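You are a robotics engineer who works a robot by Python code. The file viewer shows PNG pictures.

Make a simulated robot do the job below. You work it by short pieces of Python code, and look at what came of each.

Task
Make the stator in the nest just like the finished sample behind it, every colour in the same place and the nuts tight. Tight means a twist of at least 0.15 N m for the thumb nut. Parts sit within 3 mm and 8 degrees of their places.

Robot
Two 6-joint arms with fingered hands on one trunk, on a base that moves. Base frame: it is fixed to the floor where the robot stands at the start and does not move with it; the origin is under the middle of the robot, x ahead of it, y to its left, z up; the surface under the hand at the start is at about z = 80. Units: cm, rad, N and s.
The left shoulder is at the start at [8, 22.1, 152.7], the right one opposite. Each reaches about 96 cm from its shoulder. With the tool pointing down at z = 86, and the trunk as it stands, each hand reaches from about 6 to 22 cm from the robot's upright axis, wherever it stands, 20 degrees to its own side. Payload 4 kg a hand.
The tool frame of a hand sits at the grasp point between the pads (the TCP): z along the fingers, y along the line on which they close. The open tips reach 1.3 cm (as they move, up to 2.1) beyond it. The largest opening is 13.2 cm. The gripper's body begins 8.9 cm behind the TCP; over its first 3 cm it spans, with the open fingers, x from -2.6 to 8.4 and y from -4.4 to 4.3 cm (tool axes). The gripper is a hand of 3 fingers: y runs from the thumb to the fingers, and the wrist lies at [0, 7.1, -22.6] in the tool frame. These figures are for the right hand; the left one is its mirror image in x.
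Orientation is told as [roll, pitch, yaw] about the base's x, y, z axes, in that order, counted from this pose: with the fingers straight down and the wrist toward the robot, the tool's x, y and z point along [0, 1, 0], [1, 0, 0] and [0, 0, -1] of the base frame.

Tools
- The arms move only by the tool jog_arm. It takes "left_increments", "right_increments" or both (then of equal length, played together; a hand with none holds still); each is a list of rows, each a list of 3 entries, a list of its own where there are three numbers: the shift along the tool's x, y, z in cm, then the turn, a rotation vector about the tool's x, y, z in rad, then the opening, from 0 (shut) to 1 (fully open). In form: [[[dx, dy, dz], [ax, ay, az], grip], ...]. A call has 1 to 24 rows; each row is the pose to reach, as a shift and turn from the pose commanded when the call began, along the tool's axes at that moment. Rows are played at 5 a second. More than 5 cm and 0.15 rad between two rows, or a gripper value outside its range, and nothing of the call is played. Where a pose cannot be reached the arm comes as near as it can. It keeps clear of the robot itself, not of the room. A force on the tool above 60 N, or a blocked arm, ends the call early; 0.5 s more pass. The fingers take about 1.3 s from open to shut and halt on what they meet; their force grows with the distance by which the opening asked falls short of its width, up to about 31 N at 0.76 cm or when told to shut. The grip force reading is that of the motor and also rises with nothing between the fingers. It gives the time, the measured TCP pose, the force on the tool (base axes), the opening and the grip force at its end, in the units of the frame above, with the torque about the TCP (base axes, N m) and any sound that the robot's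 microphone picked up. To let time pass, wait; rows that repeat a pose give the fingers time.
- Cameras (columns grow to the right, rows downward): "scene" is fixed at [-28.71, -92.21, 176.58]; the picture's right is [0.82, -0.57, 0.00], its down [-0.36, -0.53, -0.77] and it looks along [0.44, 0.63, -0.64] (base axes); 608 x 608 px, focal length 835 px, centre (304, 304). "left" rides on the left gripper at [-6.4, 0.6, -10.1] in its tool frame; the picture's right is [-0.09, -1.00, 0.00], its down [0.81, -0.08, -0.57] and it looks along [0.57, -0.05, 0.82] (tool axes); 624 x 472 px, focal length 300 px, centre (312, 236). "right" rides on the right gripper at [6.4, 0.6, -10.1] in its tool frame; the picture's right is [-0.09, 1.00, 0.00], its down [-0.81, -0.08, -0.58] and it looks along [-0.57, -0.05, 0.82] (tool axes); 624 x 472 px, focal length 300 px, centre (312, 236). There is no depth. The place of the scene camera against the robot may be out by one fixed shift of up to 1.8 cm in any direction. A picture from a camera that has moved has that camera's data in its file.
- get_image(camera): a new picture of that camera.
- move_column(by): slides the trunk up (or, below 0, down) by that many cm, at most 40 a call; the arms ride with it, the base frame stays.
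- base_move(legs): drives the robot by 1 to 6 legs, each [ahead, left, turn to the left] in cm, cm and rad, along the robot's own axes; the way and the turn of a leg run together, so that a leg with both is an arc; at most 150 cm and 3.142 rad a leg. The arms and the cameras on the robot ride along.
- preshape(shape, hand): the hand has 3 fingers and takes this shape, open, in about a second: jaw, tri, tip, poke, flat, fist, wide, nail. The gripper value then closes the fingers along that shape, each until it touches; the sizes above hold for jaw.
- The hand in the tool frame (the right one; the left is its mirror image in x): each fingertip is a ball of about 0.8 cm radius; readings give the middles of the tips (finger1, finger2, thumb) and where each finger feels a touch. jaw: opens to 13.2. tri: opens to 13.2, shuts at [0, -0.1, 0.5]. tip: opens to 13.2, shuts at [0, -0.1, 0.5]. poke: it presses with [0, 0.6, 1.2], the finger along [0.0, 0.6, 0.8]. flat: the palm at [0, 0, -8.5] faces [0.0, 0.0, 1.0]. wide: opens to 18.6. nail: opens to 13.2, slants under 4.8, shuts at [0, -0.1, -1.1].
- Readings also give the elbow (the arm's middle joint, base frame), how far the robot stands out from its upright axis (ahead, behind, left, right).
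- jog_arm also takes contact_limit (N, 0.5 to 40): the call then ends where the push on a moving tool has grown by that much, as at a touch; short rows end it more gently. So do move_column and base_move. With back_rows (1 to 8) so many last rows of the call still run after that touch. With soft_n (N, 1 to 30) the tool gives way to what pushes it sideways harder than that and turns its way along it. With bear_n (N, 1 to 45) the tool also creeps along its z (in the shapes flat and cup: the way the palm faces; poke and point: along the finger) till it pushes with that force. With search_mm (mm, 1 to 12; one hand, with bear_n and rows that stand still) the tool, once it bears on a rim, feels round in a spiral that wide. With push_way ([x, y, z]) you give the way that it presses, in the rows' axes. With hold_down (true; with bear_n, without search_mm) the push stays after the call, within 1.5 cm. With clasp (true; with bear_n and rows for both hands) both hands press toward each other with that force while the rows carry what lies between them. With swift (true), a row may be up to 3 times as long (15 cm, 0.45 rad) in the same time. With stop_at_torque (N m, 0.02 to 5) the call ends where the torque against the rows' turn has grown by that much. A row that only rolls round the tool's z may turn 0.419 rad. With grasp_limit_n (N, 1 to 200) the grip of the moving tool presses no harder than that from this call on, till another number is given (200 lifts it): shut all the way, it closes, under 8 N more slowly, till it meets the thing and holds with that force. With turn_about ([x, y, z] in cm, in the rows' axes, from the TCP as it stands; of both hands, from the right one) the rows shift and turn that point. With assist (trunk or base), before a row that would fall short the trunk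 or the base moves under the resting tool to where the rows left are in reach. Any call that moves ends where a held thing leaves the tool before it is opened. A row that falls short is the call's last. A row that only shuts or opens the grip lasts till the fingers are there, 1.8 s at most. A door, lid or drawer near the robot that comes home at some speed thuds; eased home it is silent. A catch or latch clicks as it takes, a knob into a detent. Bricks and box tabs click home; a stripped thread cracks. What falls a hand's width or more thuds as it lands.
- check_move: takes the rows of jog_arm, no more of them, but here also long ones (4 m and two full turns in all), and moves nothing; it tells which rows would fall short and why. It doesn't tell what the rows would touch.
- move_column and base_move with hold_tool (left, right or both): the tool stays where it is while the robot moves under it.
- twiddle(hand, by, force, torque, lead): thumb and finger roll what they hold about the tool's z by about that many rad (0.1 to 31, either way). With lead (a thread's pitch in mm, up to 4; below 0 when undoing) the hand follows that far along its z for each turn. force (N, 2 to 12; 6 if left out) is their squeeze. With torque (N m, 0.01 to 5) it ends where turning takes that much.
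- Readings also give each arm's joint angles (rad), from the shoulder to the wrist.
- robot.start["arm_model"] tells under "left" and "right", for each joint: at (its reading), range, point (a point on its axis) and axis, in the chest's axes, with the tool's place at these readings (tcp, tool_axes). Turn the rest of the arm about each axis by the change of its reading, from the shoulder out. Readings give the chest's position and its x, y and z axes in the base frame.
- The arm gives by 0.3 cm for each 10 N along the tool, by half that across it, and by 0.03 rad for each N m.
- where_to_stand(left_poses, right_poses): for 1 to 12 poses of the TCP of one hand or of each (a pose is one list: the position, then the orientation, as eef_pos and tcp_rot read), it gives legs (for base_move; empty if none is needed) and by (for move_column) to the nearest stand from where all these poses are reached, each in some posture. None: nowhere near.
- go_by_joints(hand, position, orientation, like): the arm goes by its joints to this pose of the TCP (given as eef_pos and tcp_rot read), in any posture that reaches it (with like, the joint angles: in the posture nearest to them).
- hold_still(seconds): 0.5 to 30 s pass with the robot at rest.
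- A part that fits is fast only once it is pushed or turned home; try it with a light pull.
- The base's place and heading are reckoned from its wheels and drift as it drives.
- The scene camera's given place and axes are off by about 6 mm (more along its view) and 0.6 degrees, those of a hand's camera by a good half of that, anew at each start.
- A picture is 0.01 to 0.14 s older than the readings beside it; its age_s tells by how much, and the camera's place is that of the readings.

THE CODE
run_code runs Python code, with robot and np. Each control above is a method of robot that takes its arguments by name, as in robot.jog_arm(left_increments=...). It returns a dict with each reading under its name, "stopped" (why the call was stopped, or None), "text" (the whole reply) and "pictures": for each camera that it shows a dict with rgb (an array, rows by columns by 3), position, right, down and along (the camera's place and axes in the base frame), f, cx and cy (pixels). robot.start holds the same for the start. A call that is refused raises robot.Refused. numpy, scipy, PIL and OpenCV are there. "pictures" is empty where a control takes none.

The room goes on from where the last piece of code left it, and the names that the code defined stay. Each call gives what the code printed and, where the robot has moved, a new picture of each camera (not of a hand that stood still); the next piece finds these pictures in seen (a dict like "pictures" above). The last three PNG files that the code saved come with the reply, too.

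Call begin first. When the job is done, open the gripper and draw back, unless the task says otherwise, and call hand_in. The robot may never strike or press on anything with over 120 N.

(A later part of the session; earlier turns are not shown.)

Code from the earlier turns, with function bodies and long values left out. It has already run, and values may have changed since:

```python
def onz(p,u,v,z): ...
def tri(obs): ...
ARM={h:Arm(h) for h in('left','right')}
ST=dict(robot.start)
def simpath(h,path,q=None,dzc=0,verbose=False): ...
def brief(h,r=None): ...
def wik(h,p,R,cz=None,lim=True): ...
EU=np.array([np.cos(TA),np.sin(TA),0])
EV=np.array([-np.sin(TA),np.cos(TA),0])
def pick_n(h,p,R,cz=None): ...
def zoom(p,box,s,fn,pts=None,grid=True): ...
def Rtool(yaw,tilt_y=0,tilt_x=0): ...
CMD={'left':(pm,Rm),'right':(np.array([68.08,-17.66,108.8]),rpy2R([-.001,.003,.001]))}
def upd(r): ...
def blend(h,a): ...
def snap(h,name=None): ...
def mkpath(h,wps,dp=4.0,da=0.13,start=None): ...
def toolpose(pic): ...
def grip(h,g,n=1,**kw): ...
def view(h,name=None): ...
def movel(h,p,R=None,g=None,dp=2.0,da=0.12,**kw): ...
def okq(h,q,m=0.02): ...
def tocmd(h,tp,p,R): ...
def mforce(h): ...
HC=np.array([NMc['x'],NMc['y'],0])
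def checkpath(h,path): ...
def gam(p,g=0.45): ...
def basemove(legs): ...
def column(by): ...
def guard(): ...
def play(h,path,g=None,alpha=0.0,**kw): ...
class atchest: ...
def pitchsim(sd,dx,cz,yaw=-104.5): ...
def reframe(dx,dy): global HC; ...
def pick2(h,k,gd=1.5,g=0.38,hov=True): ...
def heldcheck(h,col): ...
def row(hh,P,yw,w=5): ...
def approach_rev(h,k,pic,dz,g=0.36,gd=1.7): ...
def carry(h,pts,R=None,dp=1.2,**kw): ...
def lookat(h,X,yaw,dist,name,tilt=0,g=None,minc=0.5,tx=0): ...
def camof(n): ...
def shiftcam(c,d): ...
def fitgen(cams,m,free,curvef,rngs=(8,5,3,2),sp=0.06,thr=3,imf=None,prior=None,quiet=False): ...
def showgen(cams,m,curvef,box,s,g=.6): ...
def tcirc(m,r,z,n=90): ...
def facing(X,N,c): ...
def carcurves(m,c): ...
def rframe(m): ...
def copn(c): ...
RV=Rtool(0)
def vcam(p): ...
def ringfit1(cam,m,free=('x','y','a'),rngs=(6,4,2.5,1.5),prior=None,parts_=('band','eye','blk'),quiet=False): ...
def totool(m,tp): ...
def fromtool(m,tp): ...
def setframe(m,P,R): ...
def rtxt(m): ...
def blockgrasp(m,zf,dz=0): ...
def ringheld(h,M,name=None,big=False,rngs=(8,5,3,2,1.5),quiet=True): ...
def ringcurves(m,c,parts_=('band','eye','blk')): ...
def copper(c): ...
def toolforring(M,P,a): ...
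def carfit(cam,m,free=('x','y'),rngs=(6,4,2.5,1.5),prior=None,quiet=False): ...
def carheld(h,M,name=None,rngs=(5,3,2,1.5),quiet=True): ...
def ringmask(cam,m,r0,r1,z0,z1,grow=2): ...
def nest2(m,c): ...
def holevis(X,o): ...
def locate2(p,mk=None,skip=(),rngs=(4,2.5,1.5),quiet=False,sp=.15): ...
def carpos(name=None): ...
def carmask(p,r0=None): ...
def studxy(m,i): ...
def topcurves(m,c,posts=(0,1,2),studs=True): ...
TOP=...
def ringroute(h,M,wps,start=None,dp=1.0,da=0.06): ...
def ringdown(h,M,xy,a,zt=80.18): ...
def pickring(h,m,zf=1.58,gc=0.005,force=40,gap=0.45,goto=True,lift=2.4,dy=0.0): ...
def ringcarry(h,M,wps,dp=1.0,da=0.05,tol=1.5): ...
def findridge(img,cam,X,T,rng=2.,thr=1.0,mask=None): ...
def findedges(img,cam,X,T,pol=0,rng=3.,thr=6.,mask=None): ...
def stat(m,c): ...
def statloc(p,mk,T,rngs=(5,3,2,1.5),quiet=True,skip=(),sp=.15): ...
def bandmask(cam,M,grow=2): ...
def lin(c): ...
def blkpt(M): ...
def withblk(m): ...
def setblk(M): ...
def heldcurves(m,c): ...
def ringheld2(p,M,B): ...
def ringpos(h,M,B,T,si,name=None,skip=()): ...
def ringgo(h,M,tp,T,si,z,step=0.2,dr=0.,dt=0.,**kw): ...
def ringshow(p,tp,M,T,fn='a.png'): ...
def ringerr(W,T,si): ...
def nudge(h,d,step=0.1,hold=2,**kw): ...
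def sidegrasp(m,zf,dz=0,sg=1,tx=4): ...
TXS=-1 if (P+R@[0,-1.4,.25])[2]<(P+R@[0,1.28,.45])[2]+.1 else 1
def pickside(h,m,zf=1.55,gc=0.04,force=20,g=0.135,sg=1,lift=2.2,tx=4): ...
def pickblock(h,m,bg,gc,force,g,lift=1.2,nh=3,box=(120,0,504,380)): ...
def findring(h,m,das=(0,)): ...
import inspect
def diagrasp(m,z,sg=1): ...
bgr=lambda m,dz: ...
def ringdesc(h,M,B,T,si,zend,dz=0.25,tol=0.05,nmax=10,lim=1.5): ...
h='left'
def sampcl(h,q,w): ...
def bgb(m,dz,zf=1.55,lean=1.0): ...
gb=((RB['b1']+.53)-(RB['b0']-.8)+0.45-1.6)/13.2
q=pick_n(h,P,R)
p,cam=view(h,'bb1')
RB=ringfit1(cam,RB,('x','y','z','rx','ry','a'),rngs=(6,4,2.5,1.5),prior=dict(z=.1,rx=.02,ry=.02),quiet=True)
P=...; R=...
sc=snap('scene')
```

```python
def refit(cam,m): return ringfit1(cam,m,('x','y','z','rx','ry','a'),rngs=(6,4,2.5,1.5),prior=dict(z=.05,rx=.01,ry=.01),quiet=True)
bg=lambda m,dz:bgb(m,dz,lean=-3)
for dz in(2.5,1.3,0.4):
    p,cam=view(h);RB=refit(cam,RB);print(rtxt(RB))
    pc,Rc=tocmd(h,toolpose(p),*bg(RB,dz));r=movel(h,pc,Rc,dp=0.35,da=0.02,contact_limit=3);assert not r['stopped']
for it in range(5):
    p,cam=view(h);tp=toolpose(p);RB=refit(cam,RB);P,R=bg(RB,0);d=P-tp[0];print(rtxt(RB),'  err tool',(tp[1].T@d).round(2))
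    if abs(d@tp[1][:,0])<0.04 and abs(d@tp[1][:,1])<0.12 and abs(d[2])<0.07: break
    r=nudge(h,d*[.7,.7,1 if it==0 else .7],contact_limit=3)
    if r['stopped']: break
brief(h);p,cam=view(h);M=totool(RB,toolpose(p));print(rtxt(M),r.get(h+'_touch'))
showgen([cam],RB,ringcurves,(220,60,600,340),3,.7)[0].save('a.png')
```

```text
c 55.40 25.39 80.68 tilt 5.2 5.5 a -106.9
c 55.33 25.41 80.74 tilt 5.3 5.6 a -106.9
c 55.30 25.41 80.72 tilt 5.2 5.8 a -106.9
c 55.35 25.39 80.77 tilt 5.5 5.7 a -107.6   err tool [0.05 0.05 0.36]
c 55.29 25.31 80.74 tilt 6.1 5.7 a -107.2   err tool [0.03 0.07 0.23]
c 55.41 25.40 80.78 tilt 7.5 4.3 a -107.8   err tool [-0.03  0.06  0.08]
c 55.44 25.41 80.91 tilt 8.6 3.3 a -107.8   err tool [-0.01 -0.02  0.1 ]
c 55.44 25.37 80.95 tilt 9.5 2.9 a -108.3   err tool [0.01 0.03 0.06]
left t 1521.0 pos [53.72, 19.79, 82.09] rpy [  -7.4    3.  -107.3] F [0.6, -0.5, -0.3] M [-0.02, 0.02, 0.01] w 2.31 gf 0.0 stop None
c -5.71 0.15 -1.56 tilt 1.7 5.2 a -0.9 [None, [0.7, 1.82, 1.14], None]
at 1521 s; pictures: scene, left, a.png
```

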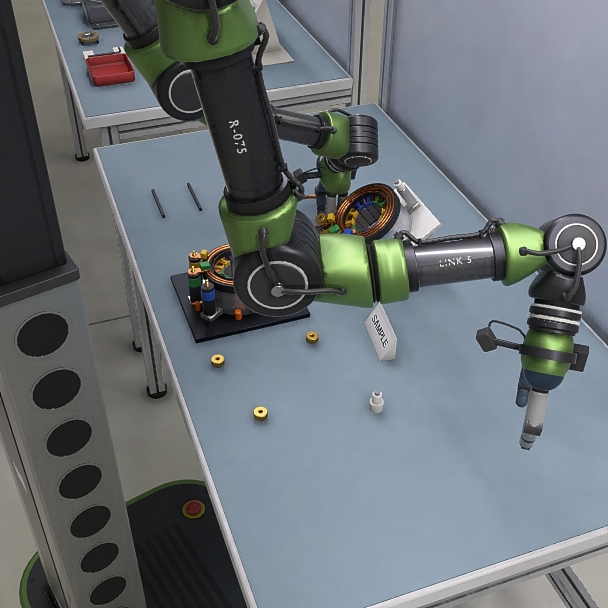

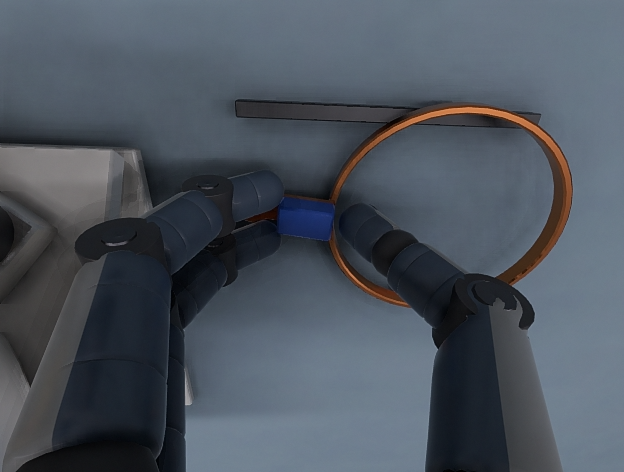

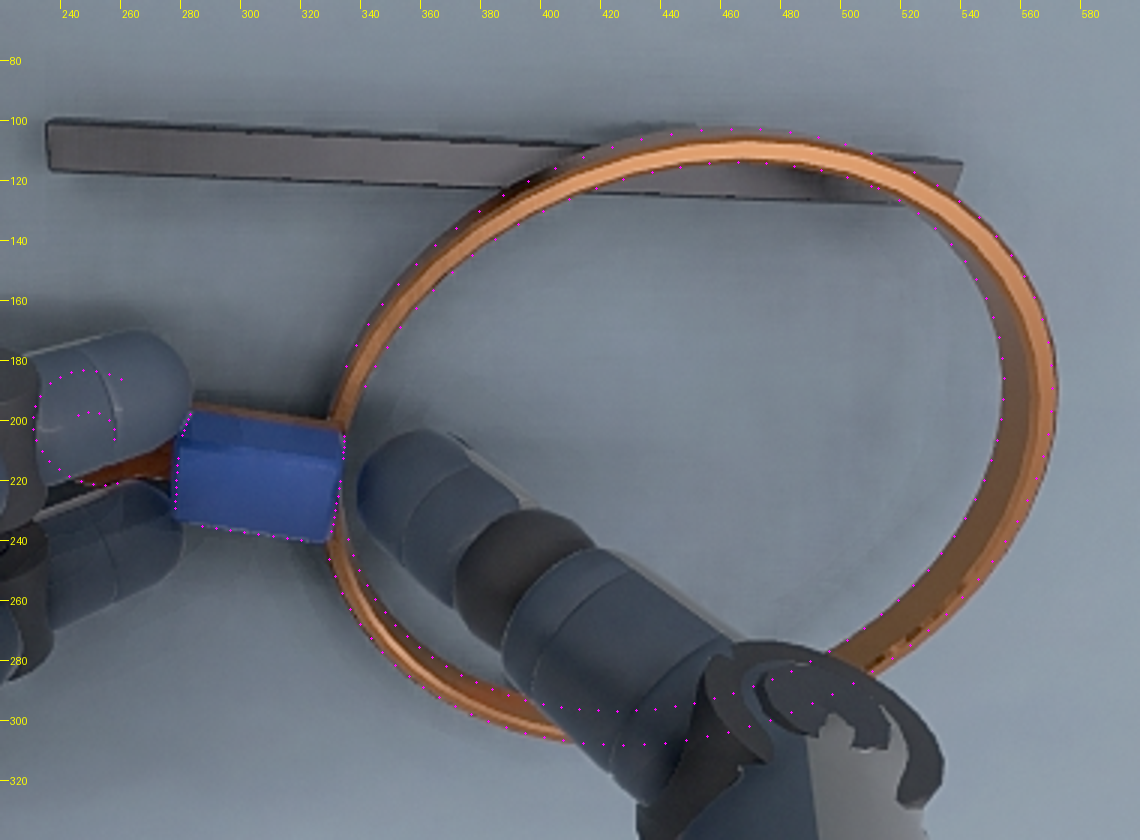

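```python
r=nudge(h,CMD[h][1][:,2]*-0.32,step=0.08,hold=4)
for i in range(2):
    p,cam=view(h);tp=toolpose(p);RB=ringfit1(cam,RB,('x','y','z','rx','ry','a'),rngs=(8,6,4,2.5,1.5),prior=dict(z=.15,rx=.05,ry=.05),quiet=True);M=totool(RB,tp);P_,R_=rframe(M)
    print(rtxt(RB),'|',rtxt(M),'block',(P_+R_@[(M['b0']+M['b1'])/2,0,1.6]).round(2),r.get(h+'_touch'),ST[h+'_fingertips'])
showgen([cam],RB,ringcurves,(220,60,600,340),3,.7)[0].save('a.png')
```

```text
c 55.40 25.42 80.84 tilt 8.9 3.8 a -107.2 | c -5.75 0.09 -1.94 tilt 1.1 4.5 a 0.1 block [ 0.11  0.08 -0.79] None [[-1.24, 1.89, 0.58], [1.27, 1.88, 0.54], [-0.01, -2.09, 0.35]]
c 55.37 25.37 80.67 tilt 6.6 5.5 a -108.1 | c -5.68 0.10 -2.10 tilt 0.2 1.7 a -1.0 block [ 0.12 -0.01 -0.67] None [[-1.24, 1.89, 0.58], [1.27, 1.88, 0.54], [-0.01, -2.09, 0.35]]
at 1523 s; pictures: scene, left, a.png
```

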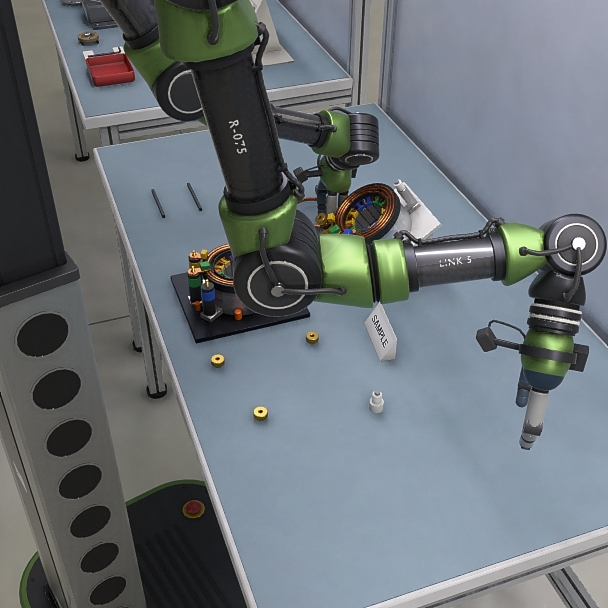

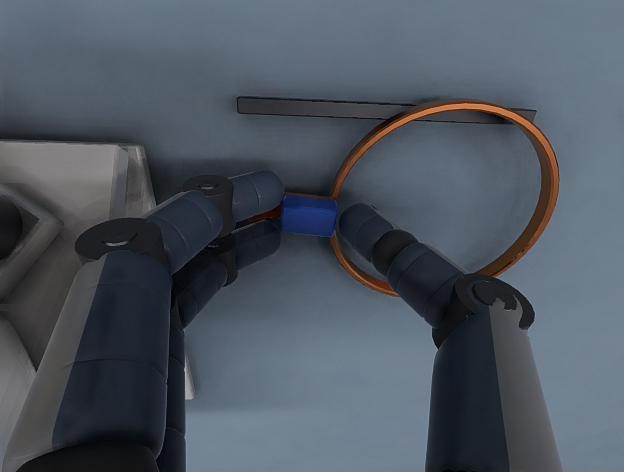

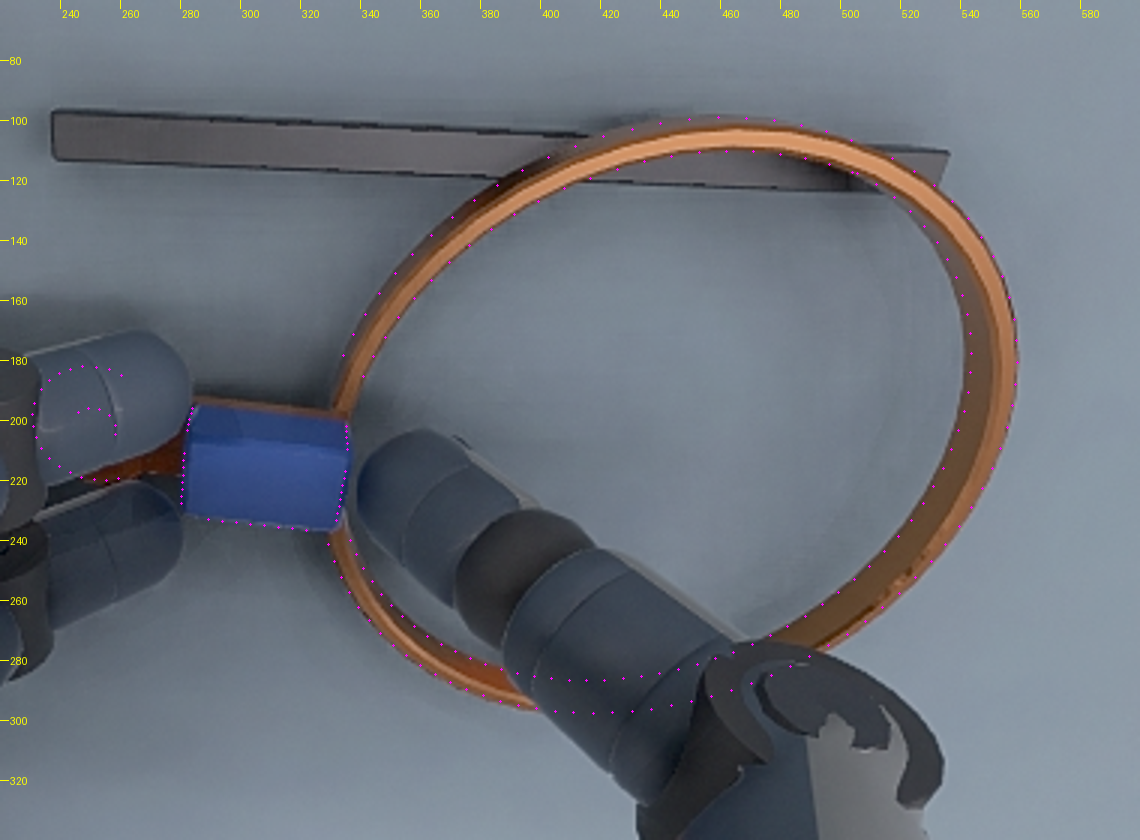

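```python
r=nudge(h,CMD[h][1][:,2]*0.13,step=0.05,hold=2)
M,vc=ringheld(h,M);print(r.get(h+'_touch'))
r=grip(h,0.114,grasp_limit_n=11,n=2);print('w',ST[h+'_grip_width'],'gf',ST[h+'_grip_force'],r.get(h+'_touch'),ST[h+'_fingertips'])
M,vc=ringheld(h,M);M,vc=ringheld(h,M)
for dz in(0.4,0.5):
    movel(h,CMD[h][0]+[0,0,dz]+EV*0.2,dp=0.1);M,vc=ringheld(h,M)
for i in range(4):
    r=upd(robot.hold_still(seconds=3));M,vc=ringheld(h,M);print('    gf',ST[h+'_grip_force'],r.get(h+'_touch'),ST[h+'_fingertips'])
showgen([vc],M,ringcurves,(220,60,600,340),3,.7)[0].save('a.png')
```

```text
t 1524.0 c -5.71 0.13 -1.80 tilt 1.3 3.2 a -1.2 | block [ 0.13 -0.01 -0.53] | w 2.31 Fz -0.27
None
w 2.02 gf 11.2 [[-0.68, 1.35, 0.59], [0.54, 1.32, 0.47], [0.02, -0.87, 0.35]] [[-1.18, 1.71, 0.4], [1.21, 1.52, 0.39], [0.01, -1.48, 0.28]]
t 1525.1 c -5.56 0.30 -1.85 tilt 1.1 1.7 a -2.8 | block [ 0.24 -0.   -0.42] | w 2.02 Fz 0.08
t 1525.1 c -5.56 0.30 -1.85 tilt 1.1 1.7 a -2.8 | block [ 0.23 -0.   -0.42] | w 2.02 Fz 0.08
t 1526.5 c -5.50 0.48 -1.84 tilt 3.8 1.8 a -3.7 | block [ 0.29  0.01 -0.46] | w 1.83 Fz 0.08
t 1527.9 c -5.50 0.48 -1.94 tilt 3.0 1.0 a -3.6 | block [ 0.27  0.03 -0.46] | w 1.83 Fz 0.08
t 1530.9 c -5.51 0.45 -1.92 tilt 2.2 1.3 a -3.6 | block [ 0.28  0.03 -0.47] | w 1.78 Fz -0.79
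    gf 10.7 [[-0.72, 1.44, 0.45], [0.66, 1.37, 0.29], [-0.09, -0.74, 0.27]] [[-1.24, 1.74, 0.46], [1.18, 1.3, 0.36], [0.01, -1.48, 0.28]]
t 1533.9 c -5.52 0.44 -1.95 tilt 1.9 1.1 a -3.5 | block [ 0.26  0.03 -0.48] | w 1.79 Fz -0.8
    gf 11.3 [[-0.71, 1.41, 0.54], [0.62, 1.38, 0.41], [0.01, -0.87, 0.32]] [[-1.18, 1.73, 0.41], [1.18, 1.3, 0.36], [0.01, -1.48, 0.28]]
t 1536.9 c -5.52 0.45 -1.96 tilt 2.1 1.1 a -3.5 | block [ 0.25  0.04 -0.48] | w 1.79 Fz -0.82
    gf 11.1 [[-0.7, 1.39, 0.57], [0.58, 1.41, 0.45], [-0.02, -0.86, 0.3]] [[-1.18, 1.73, 0.41], [1.18, 1.3, 0.36], [0.01, -1.48, 0.28]]
t 1539.9 c -5.52 0.45 -1.96 tilt 2.1 1.1 a -3.5 | block [ 0.25  0.04 -0.48] | w 1.79 Fz -0.96
    gf 11.6 [[-0.68, 1.37, 0.44], [0.54, 1.34, 0.46], [-0.04, -0.92, 0.3]] [[-1.18, 1.73, 0.41], [1.18, 1.3, 0.36], [0.01, -1.48, 0.28]]
at 1540 s; pictures: scene, left, a.png
```

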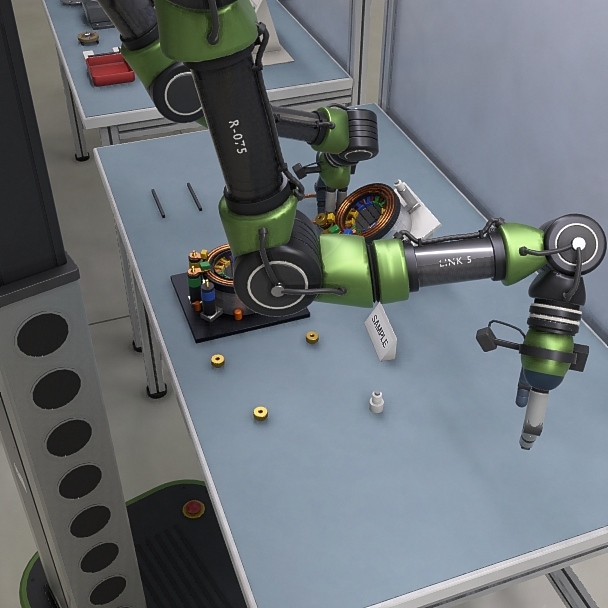

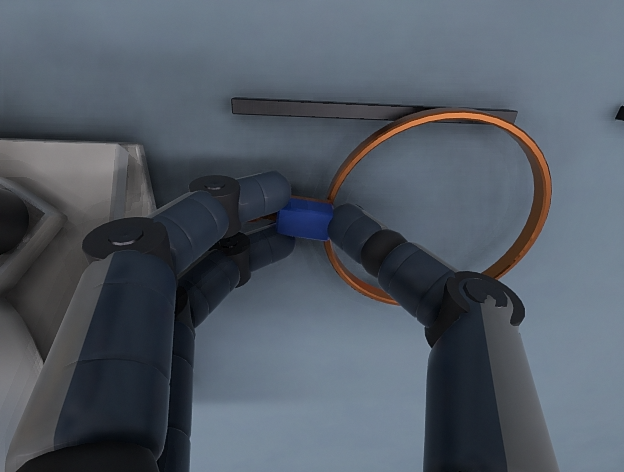

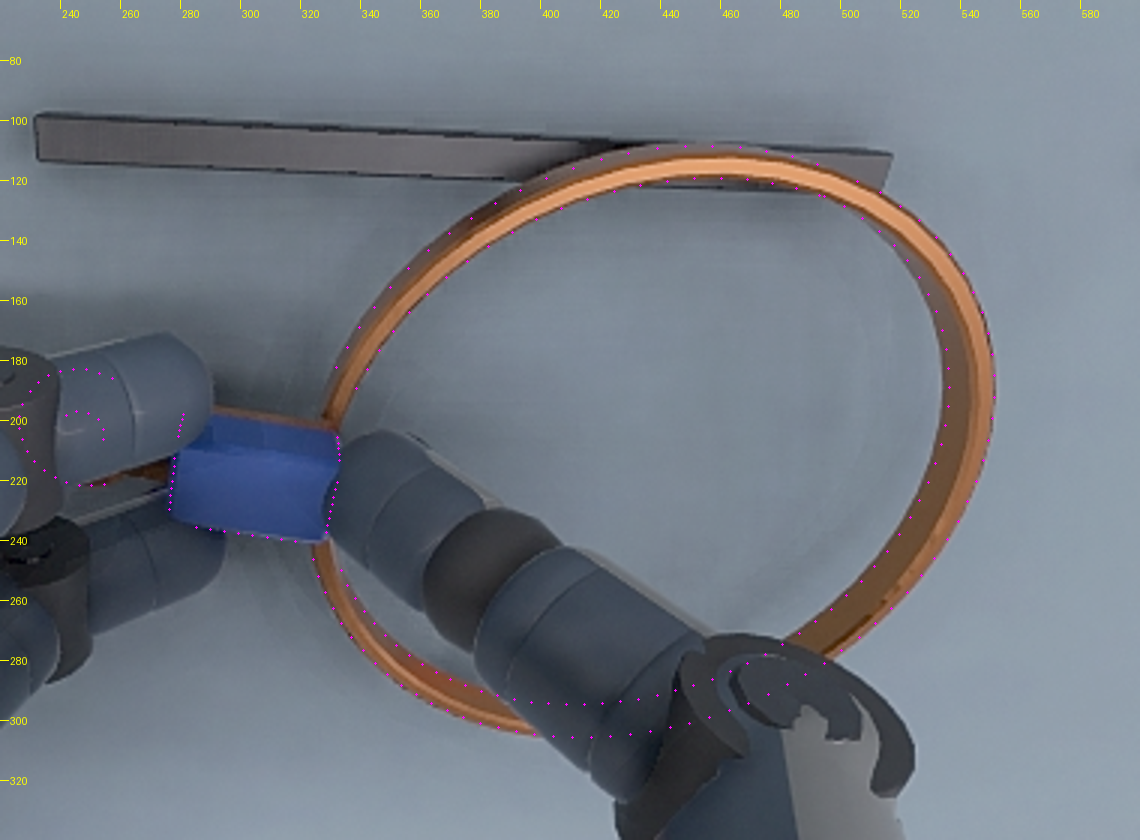

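```python
W=fromtool(M,toolpose(view(h)[0]));print(rtxt(W))
sc=snap('scene')
for uv in((252,218),(262,238),(292,212),(310,242),(237,182),(248,204),(268,176),(281,198),(153,190),(163,216),(189,184),(200,209)):
    X=onz(sc,*uv,80.6);print(uv,(X@EU).round(1),(X@EV).round(1))
r=movel(h,CMD[h][0]+EV*2+[0,0,0.6],dp=0.3);M,vc=ringheld(h,M)
W=fromtool(M,toolpose(view(h)[0]))
M=ringcarry(h,M,[(W['x'],W['y'],82.0,-110)],dp=0.3,da=0.02)
for i in range(4):
    r=upd(robot.hold_still(seconds=3));M,vc=ringheld(h,M);print('    gf',ST[h+'_grip_force'],r.get(h+'_touch'),ST[h+'_fingertips'])
```

```text
c 55.78 25.46 81.54 tilt 5.4 3.9 a -110.7
(252, 218) 34.9 41.4
(262, 238) 34.6 34.0
(292, 212) 43.3 40.7
(310, 242) 43.1 29.4
(237, 182) 36.1 56.0
(248, 204) 35.7 46.8
(268, 176) 43.2 56.0
(281, 198) 43.0 46.5
(153, 190) 18.2 59.1
(163, 216) 17.9 48.5
(189, 184) 26.0 58.8
(200, 209) 25.7 48.4
t 1541.9 c -5.46 0.51 -2.21 tilt 2.3 0.7 a -4.0 | block [ 0.3   0.04 -0.7 ] | w 1.57 Fz -0.96
t 1544.0 c -5.45 0.94 -2.35 tilt 5.6 2.0 a -5.8 | block [ 0.33  0.21 -1.02] | w 1.49 Fz -0.96
Traceback (most recent call last):
  File "code226", line 7, in <module>
    M=ringcarry(h,M,[(W['x'],W['y'],82.0,-110)],dp=0.3,da=0.02)
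  File "code177", line 4, in ringcarry
    M2,vc=ringheld(h,M);assert abs(M2['ry']-M['ry'])<np.radians(tol) and abs(M2['rx']-M['rx'])<np.radians(tol),'moved'
                               ^^^^^^^^^^^^^^^^^^^^^^^^^^^^^^^^^^^^^^^^^^^^^^^^^^^^^^^^^^^^^^^^^^^^^^^^^^^^^^^
AssertionError: moved
at 1544 s; pictures: scene, left
```

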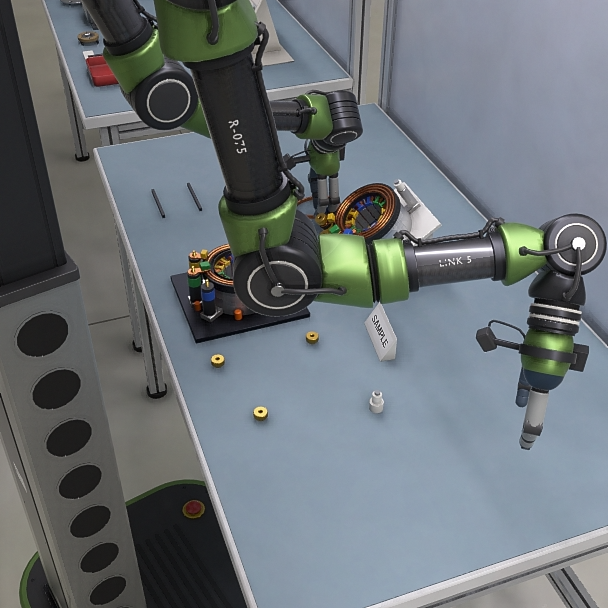

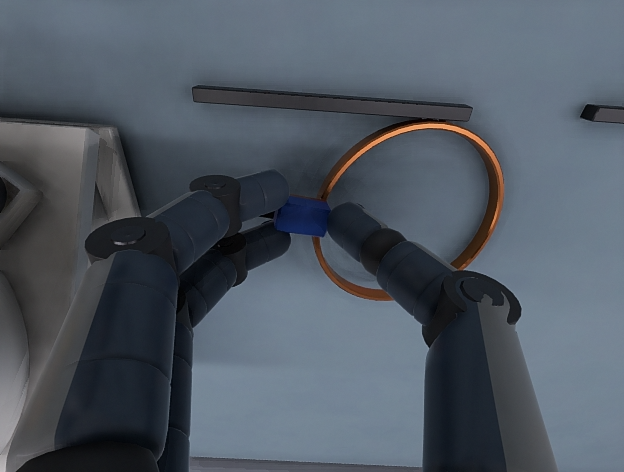

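```python
brief(h);r=upd(robot.hold_still(seconds=0.5));print(r.get(h+'_touch'),ST[h+'_fingertips'],mforce(h))
r=movel(h,CMD[h][0]+[0,0,3]+EV*1.5,g=0.3,dp=0.5)
m=dict(RB,x=56.0,y=26.8,z=80.18,rx=0.,ry=0.)
RB,p,cam=findring(h,m)
RBf=ringfit1(cam,RB,('x','y','z','rx','ry','a'),rngs=(4,2.5,1.5));print(rtxt(RBf))
showgen([cam],RB,ringcurves,(160,20,560,320),3,.7)[0].save('a.png')
```

```text
left t 1544.0 pos [54.22, 22.2, 84.4] rpy [  -2.2   -1.  -106.1] F [0.0, -0.4, -0.7] M [0.0, 0.02, 0.0] w 1.49 gf 3.0 stop None
[[-0.71, 1.48, 0.8], [0.65, 1.49, 0.6], [-0.12, -0.9, 0.61]] [[-1.23, 1.63, 0.51], [1.21, 1.6, 0.51], [0.0, -1.57, 0.34]] [-0.31  0.41 -0.39]
c 56.87 27.01 80.18 tilt 0.0 0.0 a 242.9 eye score 0.84
{'ot': (46, 0.08), 'ob': (23, 0.73), 'it': (24, 0.25), 'ib': (45, 0.39), 'e': (14, 0.16), 'h': (6, 0.1), 'bv0': (5, 0.2), 'bt1': (3, 1.11), 'bv1': (5, 0.56), 'bt2': (7, 0.76), 'bt3': (8, 0.25)}
{'x': (56.845, 0.007), 'y': (26.999, 0.005), 'z': (80.22, 0.014), 'rx': (-0.005, 0.003), 'ry': (0.02, 0.004), 'a': (4.233, 0.002)}
c 56.84 27.00 80.22 tilt -0.3 1.1 a 242.6
at 1546 s; pictures: scene, left, a.png
```

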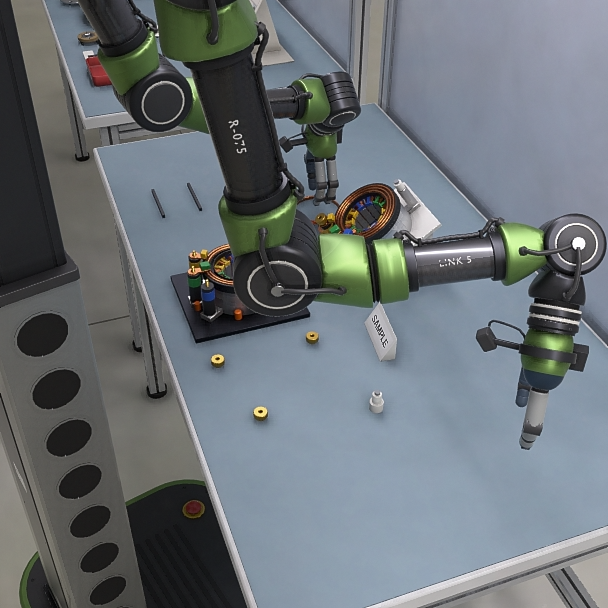

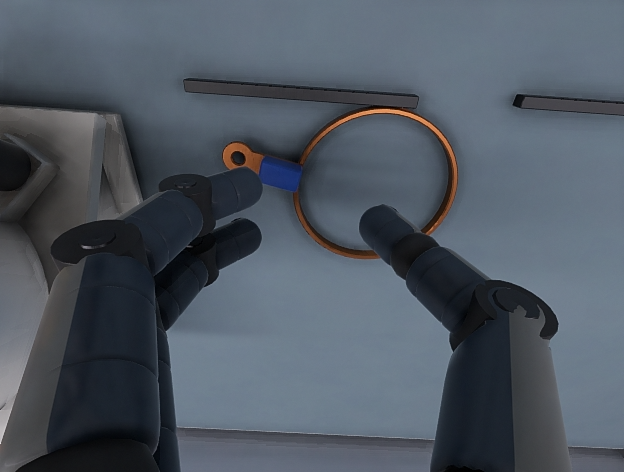

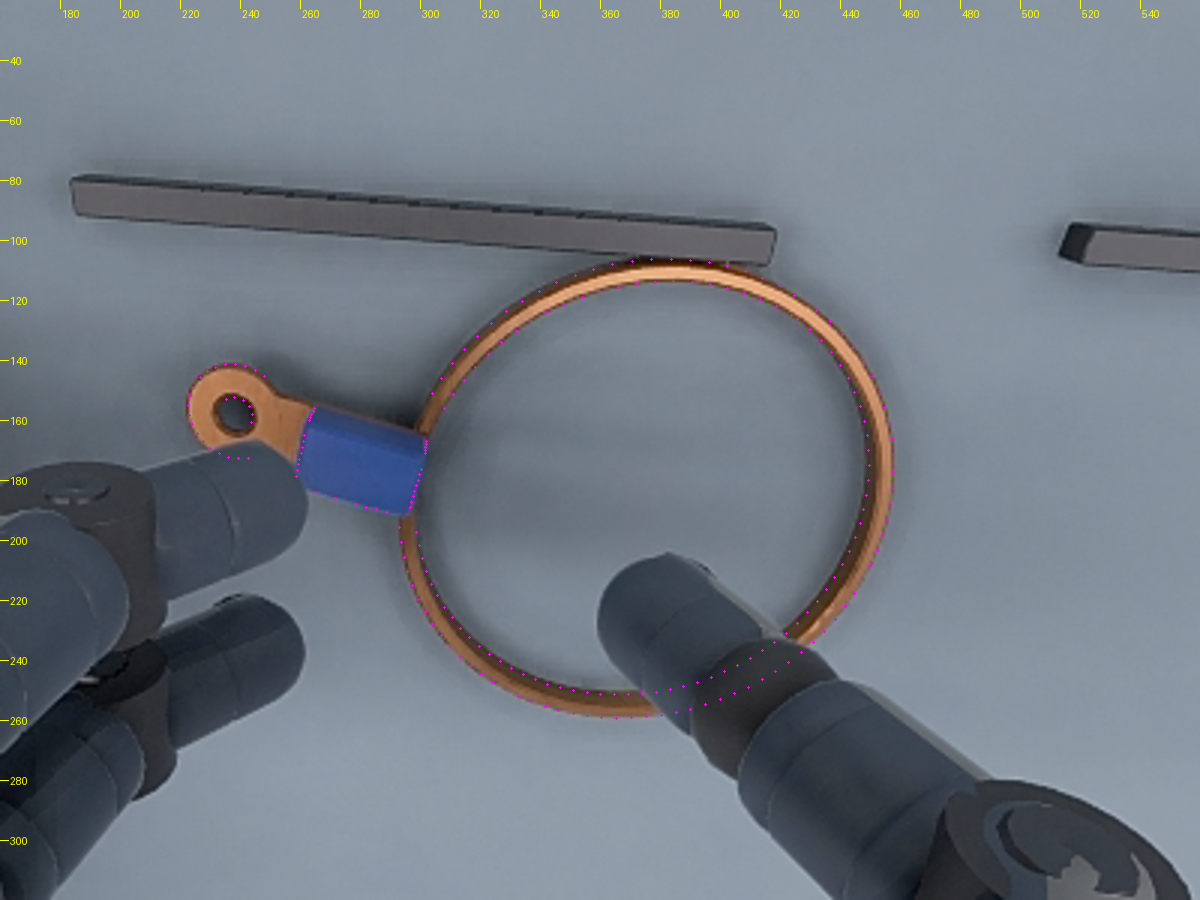

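```python
RB['a']=np.radians(-117.1) if RB['a']>np.pi else RB['a'];print(TXS)
C=HC+[TOP['cx'],TOP['cy'],0];aB=np.arctan2(*(studxy(TOP,1)-C)[1::-1]);print(np.degrees(aB))
RBn=dict(RB,x=C[0],y=C[1],z=87.22,a=aB)
for cz in(158.3,154.5,150,146,142,138):
    with atchest(0,0,cz):
        o=[]
        for m,dz in((RB,0),(RB,3),(RBn,0),(RBn,3)):
            P,R=sidegrasp(m,1.65,dz,1,4);so=[q for q in wik(h,P,R,lim=False) if q[4]<0]
            o.append((okq(h,pick_n(h,P,R)),so[0][[2,4]].round(2) if so else None))
        print(cz,o)
print(ARM[h].rng)
```

```text
-1
-161.3551408898241
158.3 [(False, None), (np.True_, array([ 0.47, -1.62])), (np.True_, array([ 1.74, -1.97])), (False, array([ 1.84, -2.05]))]
154.5 [(np.True_, array([ 0.57, -1.68])), (np.True_, array([ 0.81, -1.83])), (False, array([ 1.87, -2.08])), (False, array([ 1.96, -2.16]))]
150 [(np.True_, array([ 0.9 , -1.89])), (False, array([ 1.04, -2.  ])), (False, array([ 2.01, -2.2 ])), (False, array([ 2.1 , -2.28]))]
146 [(False, array([ 1.09, -2.03])), (False, array([ 1.2 , -2.13])), (False, array([ 2.12, -2.31])), (False, array([ 2.2 , -2.39]))]
142 [(False, array([ 1.23, -2.16])), (False, array([ 1.33, -2.24])), (False, array([ 2.23, -2.42])), (False, array([ 2.3 , -2.51]))]
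138 [(False, array([ 1.35, -2.27])), (False, array([ 1.43, -2.35])), (False, array([ 2.33, -2.54])), (False, array([ 2.39, -2.63]))]
[[-1.867  1.867]
 [-1.152  2.164]
 [ 0.035  2.566]
 [-2.862  2.862]
 [-2.007  2.007]
 [-3.002  3.002]]
at 1546 s; pictures: none, as the robot has not moved
```

```python
for dx,dy in((-2,0),(-4,0),(0,3),(0,6),(-2,4),(0,-4)):
  for cz in(158.3,154.5,151):
    with atchest(dx,dy,cz):
        o=[]
        for m,dz in((RB,0),(RB,3),(RBn,0),(RBn,3)):
            P,R=sidegrasp(m,1.65,dz,1,4);so=[q for q in wik(h,P,R,lim=False) if q[4]<0]
            o.append(so[0][[2,4]].round(2).tolist() if so else None)
        print(dx,dy,cz,o)
```

```text
-2 0 158.3 [None, None, [1.71, -1.96], [1.81, -2.05]]
-2 0 154.5 [None, [0.65, -1.77], [1.84, -2.07], [1.93, -2.15]]
-2 0 151 [[0.69, -1.8], [0.88, -1.92], [1.95, -2.16], [2.04, -2.24]]
-4 0 158.3 [None, None, [1.68, -1.96], [1.78, -2.04]]
-4 0 154.5 [None, [0.36, -1.64], [1.81, -2.06], [1.9, -2.14]]
-4 0 151 [[0.45, -1.69], [0.73, -1.87], [1.92, -2.15], [2.01, -2.23]]
0 3 158.3 [None, [0.43, -1.62], [1.69, -2.0], [1.8, -2.09]]
0 3 154.5 [[0.54, -1.68], [0.79, -1.84], [1.82, -2.11], [1.92, -2.19]]
0 3 151 [[0.83, -1.86], [0.99, -1.98], [1.93, -2.21], [2.02, -2.29]]
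0 6 158.3 [None, [0.34, -1.58], [1.64, -2.03], [1.75, -2.11]]
0 6 154.5 [[0.49, -1.67], [0.77, -1.84], [1.77, -2.14], [1.87, -2.22]]
0 6 151 [[0.8, -1.86], [0.96, -1.98], [1.88, -2.23], [1.97, -2.32]]
-2 4 158.3 [None, None, [1.65, -2.01], [1.75, -2.09]]
-2 4 154.5 [None, [0.62, -1.77], [1.78, -2.11], [1.87, -2.19]]
-2 4 151 [[0.66, -1.8], [0.86, -1.93], [1.89, -2.21], [1.98, -2.29]]
0 -4 158.3 [None, [0.47, -1.61], [1.79, -1.91], [1.89, -1.99]]
0 -4 154.5 [[0.57, -1.66], [0.81, -1.81], [1.92, -2.01], [2.01, -2.09]]
0 -4 151 [[0.84, -1.83], [1.0, -1.95], [2.03, -2.1], [2.12, -2.18]]
at 1546 s; pictures: none, as the robot has not moved
```

```python
r=movel(h,CMD[h][0]+EV*9+[0,0,2],Rtool(-106.7),dp=1.0,da=0.04)
print({k:ST[k] for k in ST if 'out' in k or 'robot' in k})
basemove([[-1.5,-5.8,0]])
column(-1.5)
for m,dz in((RB,0),(RB,3)):
    P,R=sidegrasp(m,1.65,dz,1,4);q=pick_n(h,P,R);print(q,sampcl(h,q,2)[:3])
with atchest(0,0,158.3):
    for dz in(0,3): P,R=sidegrasp(RBn,1.65,dz,1,4);print(pick_n(h,P,R))
RB,p,cam=findring(h,RB)
showgen([cam],RB,ringcurves,(160,20,560,320),3,.7)[0].save('a.png')
```

```text
{'robot x, y, heading': [0.33, -0.32, -0.006], 'stands out': [59.8, 29.0, 39.9, 53.0], "left joints allow a turn about the tool's z of": [0.873, -5.061], 'left hand out of reach, approached as far as the arm can': 'row 2 (row 2: the arm is stretched; short by 0.3 cm and 0.0 rad)', "right joints allow a turn about the tool's z of": [0.175, -1.571]}
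[] [-1.33, -6.08, -0.005] [ -0.92  -5.94 154.68] None
left [-0.002 -0.053 -0.093  0.    -0.073  0.044]
right [-0.018  0.133 -0.277  0.248 -0.112  0.032]
chest z 153.08 [ 0.028 -0.025  0.016] [-0.039 -0.042 -0.163]
[ 0.069  0.574  0.539 -0.306 -1.668 -0.479] [(-0.3, 45.5, 28.6, 93.3, 2.8), (3.8, 46.3, 34.9, 93.2, 5), (5.1, 52.4, 33.6, 105.3, 6.5)]
[ 0.069  0.488  0.786 -0.315 -1.822 -0.529] [(1.3, 45.5, 28.6, 96.3, 2.8), (4.4, 46.3, 34.9, 96.2, 5), (5.6, 50.3, 34.0, 89.5, 2.3)]
[-0.566 -0.394  1.781 -0.394 -1.881 -0.7  ]
[-0.566 -0.414  1.884 -0.405 -1.957 -0.734]
c 56.86 26.97 80.18 tilt 0.0 0.0 a 242.8 eye score 0.94
at 1552 s; pictures: scene, right, left, a.png
```

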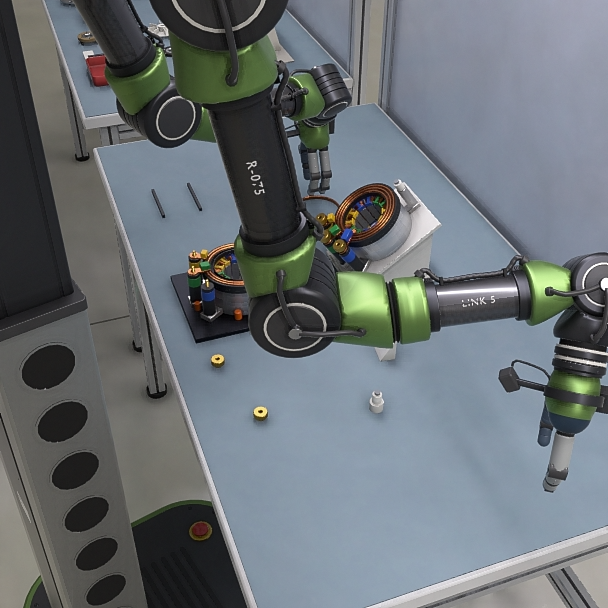

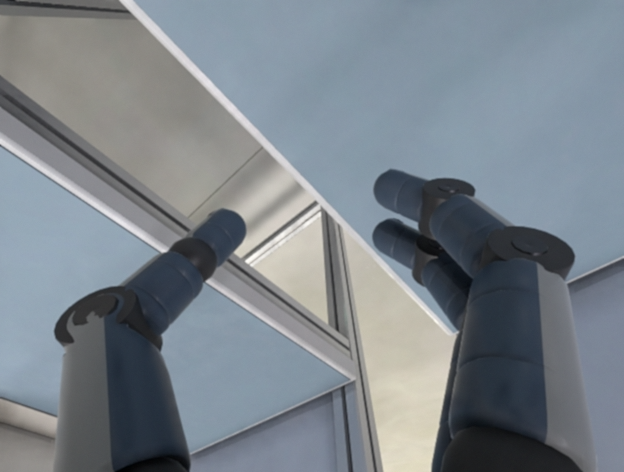

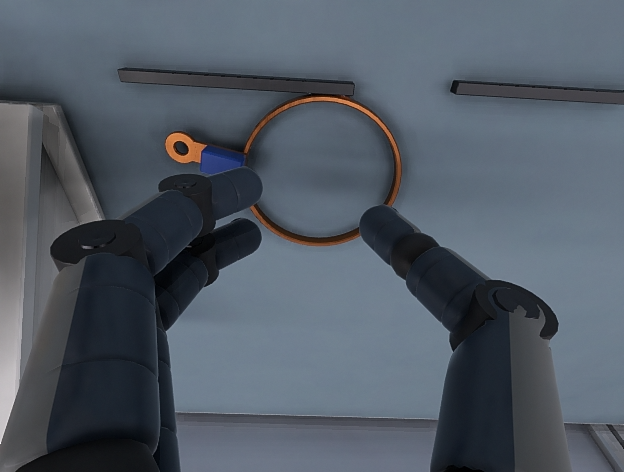

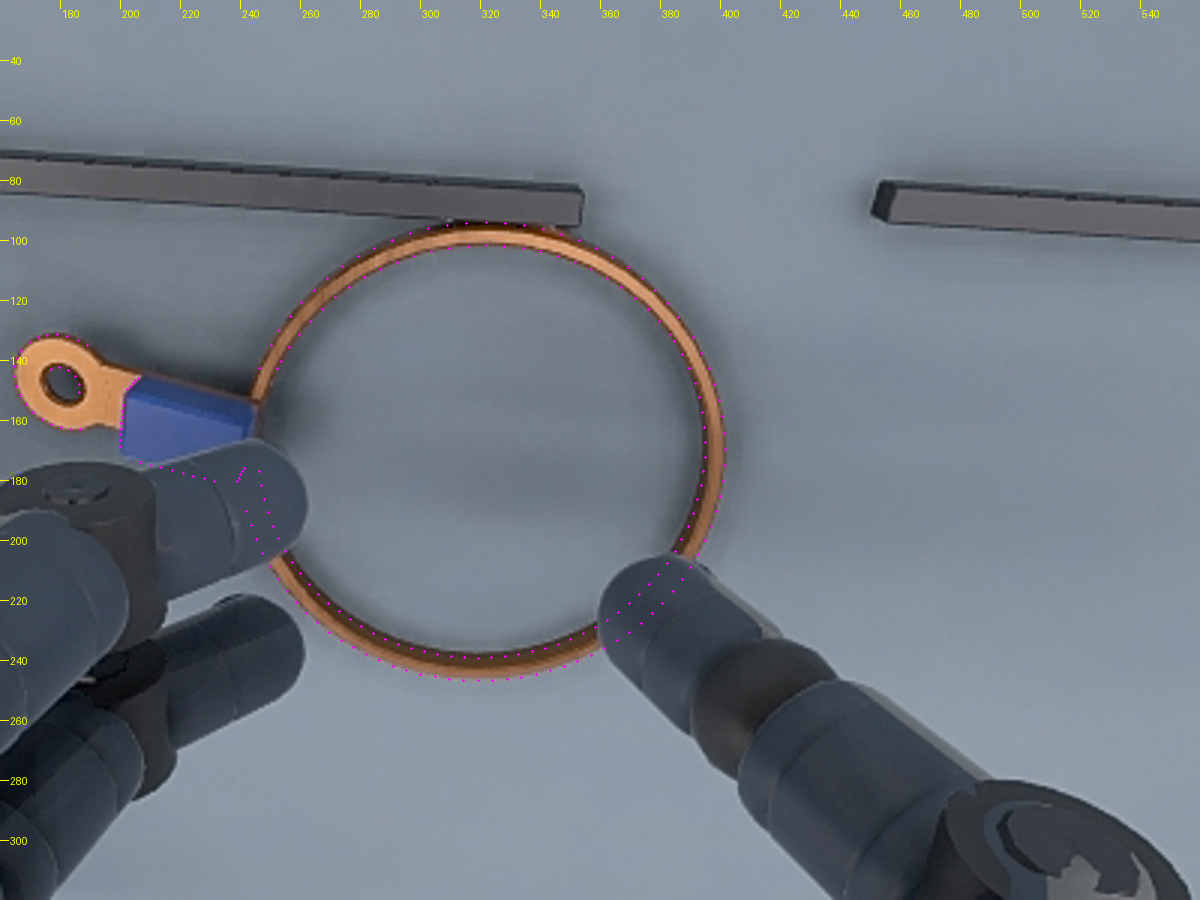

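```python
RB['a']=np.radians(-117.2)
bs=lambda m,dz:sidegrasp(m,1.68,dz,1,4)
P,R=bs(RB,3.5)
path=mkpath(h,[(P+EV*4.5+[0,0,1],R)],1.0,0.1);ok,i,qs=simpath(h,path);print(ok,min(sampcl(h,q,4)[0][0] for q in qs),checkpath(h,path)[:80])
r=play(h,path+[path[-1]],g=0.14,alpha=0.3)
r=movel(h,P,R,dp=0.6,contact_limit=3);blend(h,.3);brief(h);print(ST[h+'_fingertips'])
p,cam=view(h,'bb2');RB=ringfit1(cam,RB,quiet=True,rngs=(8,5,3,2));print(rtxt(RB))
showgen([cam],RB,ringcurves,(150,80,480,380),3.5,.7)[0].save('a.png')
```

```text
True 5.6 every row is in reach
left t 1557.6 pos [54.08, 21.92, 85.9] rpy [ -0.2  -3.7 -27.2] F [0.6, 0.3, -0.1] M [-0.04, -0.03, 0.01] w 1.85 gf 0.1 stop None
[[-1.2, 1.74, 0.45], [1.19, 1.69, 0.47], [-0.08, -1.78, 0.41]]
c 56.83 26.97 80.18 tilt 0.0 0.0 a -117.0
at 1558 s; pictures: scene, left, a.png
```

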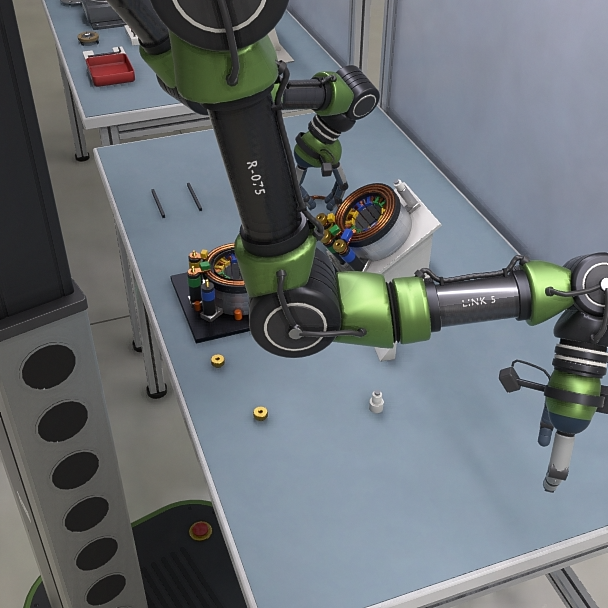

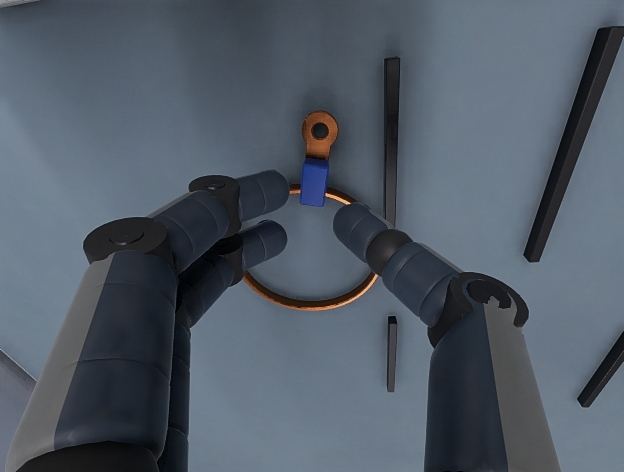

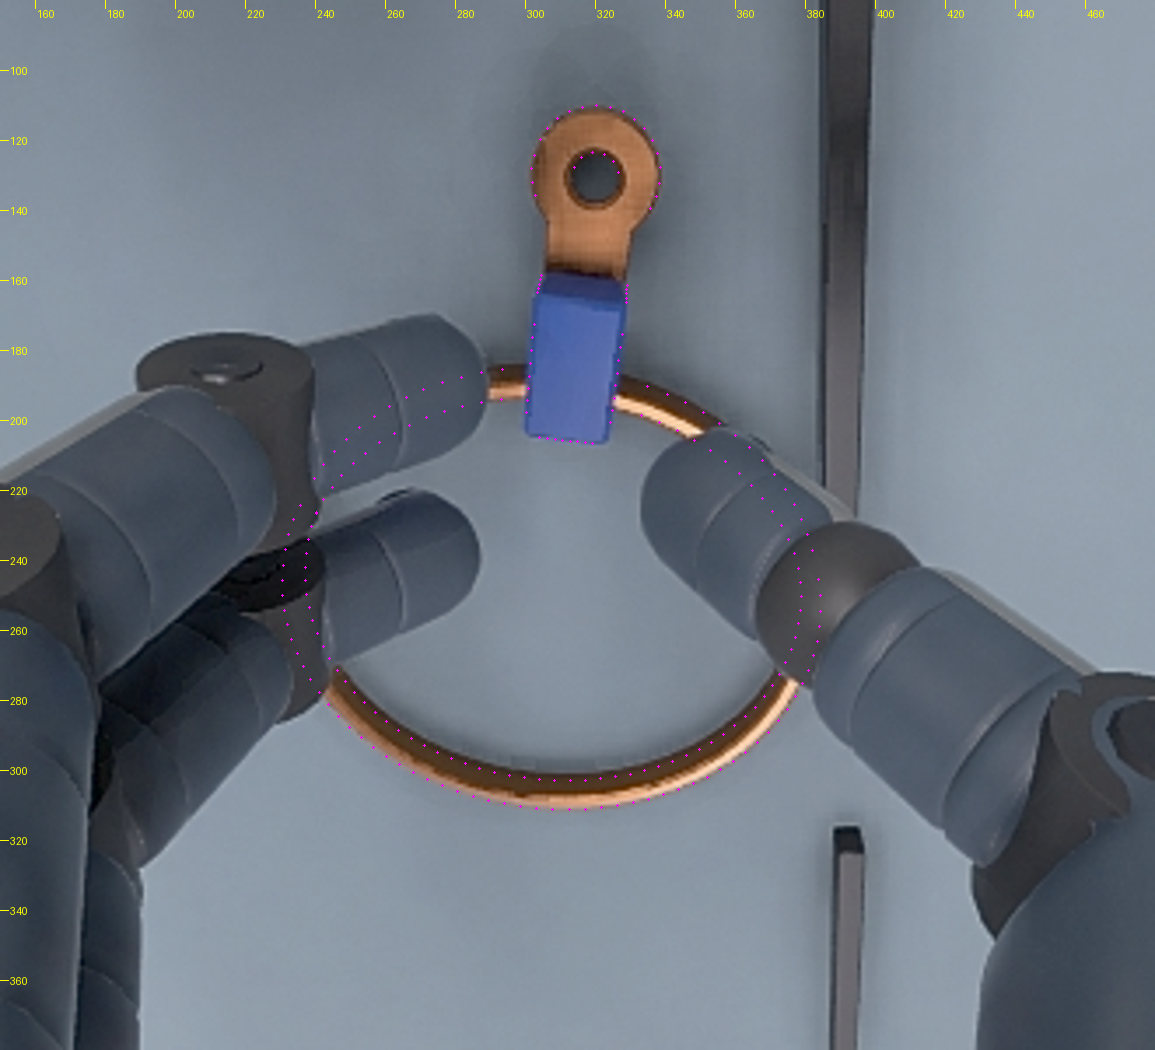

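```python
bs=lambda m,dz:sidegrasp(m,1.62,dz,1,4)
for dz in(2.0,1.0,0.35):
    p,cam=view(h);RB=ringfit1(cam,RB,quiet=True,rngs=(8,5,3,2));print(rtxt(RB))
    pc,Rc=tocmd(h,toolpose(p),*bs(RB,dz));r=movel(h,pc,Rc,dp=0.35,da=0.02,contact_limit=3);assert not r['stopped']
for it in range(5):
    p,cam=view(h);tp=toolpose(p);RB=ringfit1(cam,RB,quiet=True);P,R=bs(RB,0);d=P-tp[0];print(rtxt(RB),'  err tool',(tp[1].T@d).round(2),r.get(h+'_touch'))
    if abs(d@tp[1][:,0])<0.04 and abs(d@tp[1][:,1])<0.12 and abs(d[2])<0.07: break
    r=nudge(h,d*[.7,.7,1 if it==0 else .7],contact_limit=3)
    if r['stopped']: break
brief(h);p,cam=view(h);M=totool(RB,toolpose(p));M,vc=ringheld(h,M)
showgen([cam],RB,ringcurves,(200,110,440,380),4,.7)[0].save('a.png')
```

```text
c 56.83 26.97 80.18 tilt 0.0 0.0 a -117.1
c 56.76 26.96 80.18 tilt 0.0 0.0 a -116.9
c 56.77 27.05 80.18 tilt 0.0 0.0 a -116.8
c 56.72 27.07 80.18 tilt 0.0 0.0 a -116.8   err tool [ 0.01 -0.06  0.33] None
c 56.72 27.07 80.18 tilt 0.0 0.0 a -116.6   err tool [-0.02  0.01 -0.01] None
left t 1562.7 pos [54.11, 21.94, 82.16] rpy [ -0.2  -4.  -26.6] F [-0.6, 0.1, 0.2] M [-0.03, -0.03, -0.01] w 1.85 gf 0.0 stop None
t 1562.7 c 0.05 5.72 -2.06 tilt -0.3 4.7 a -91.0 | block [ 0.08 -0.03 -0.42] | w 1.85 Fz 0.14
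at 1563 s; pictures: scene, left, a.png
```

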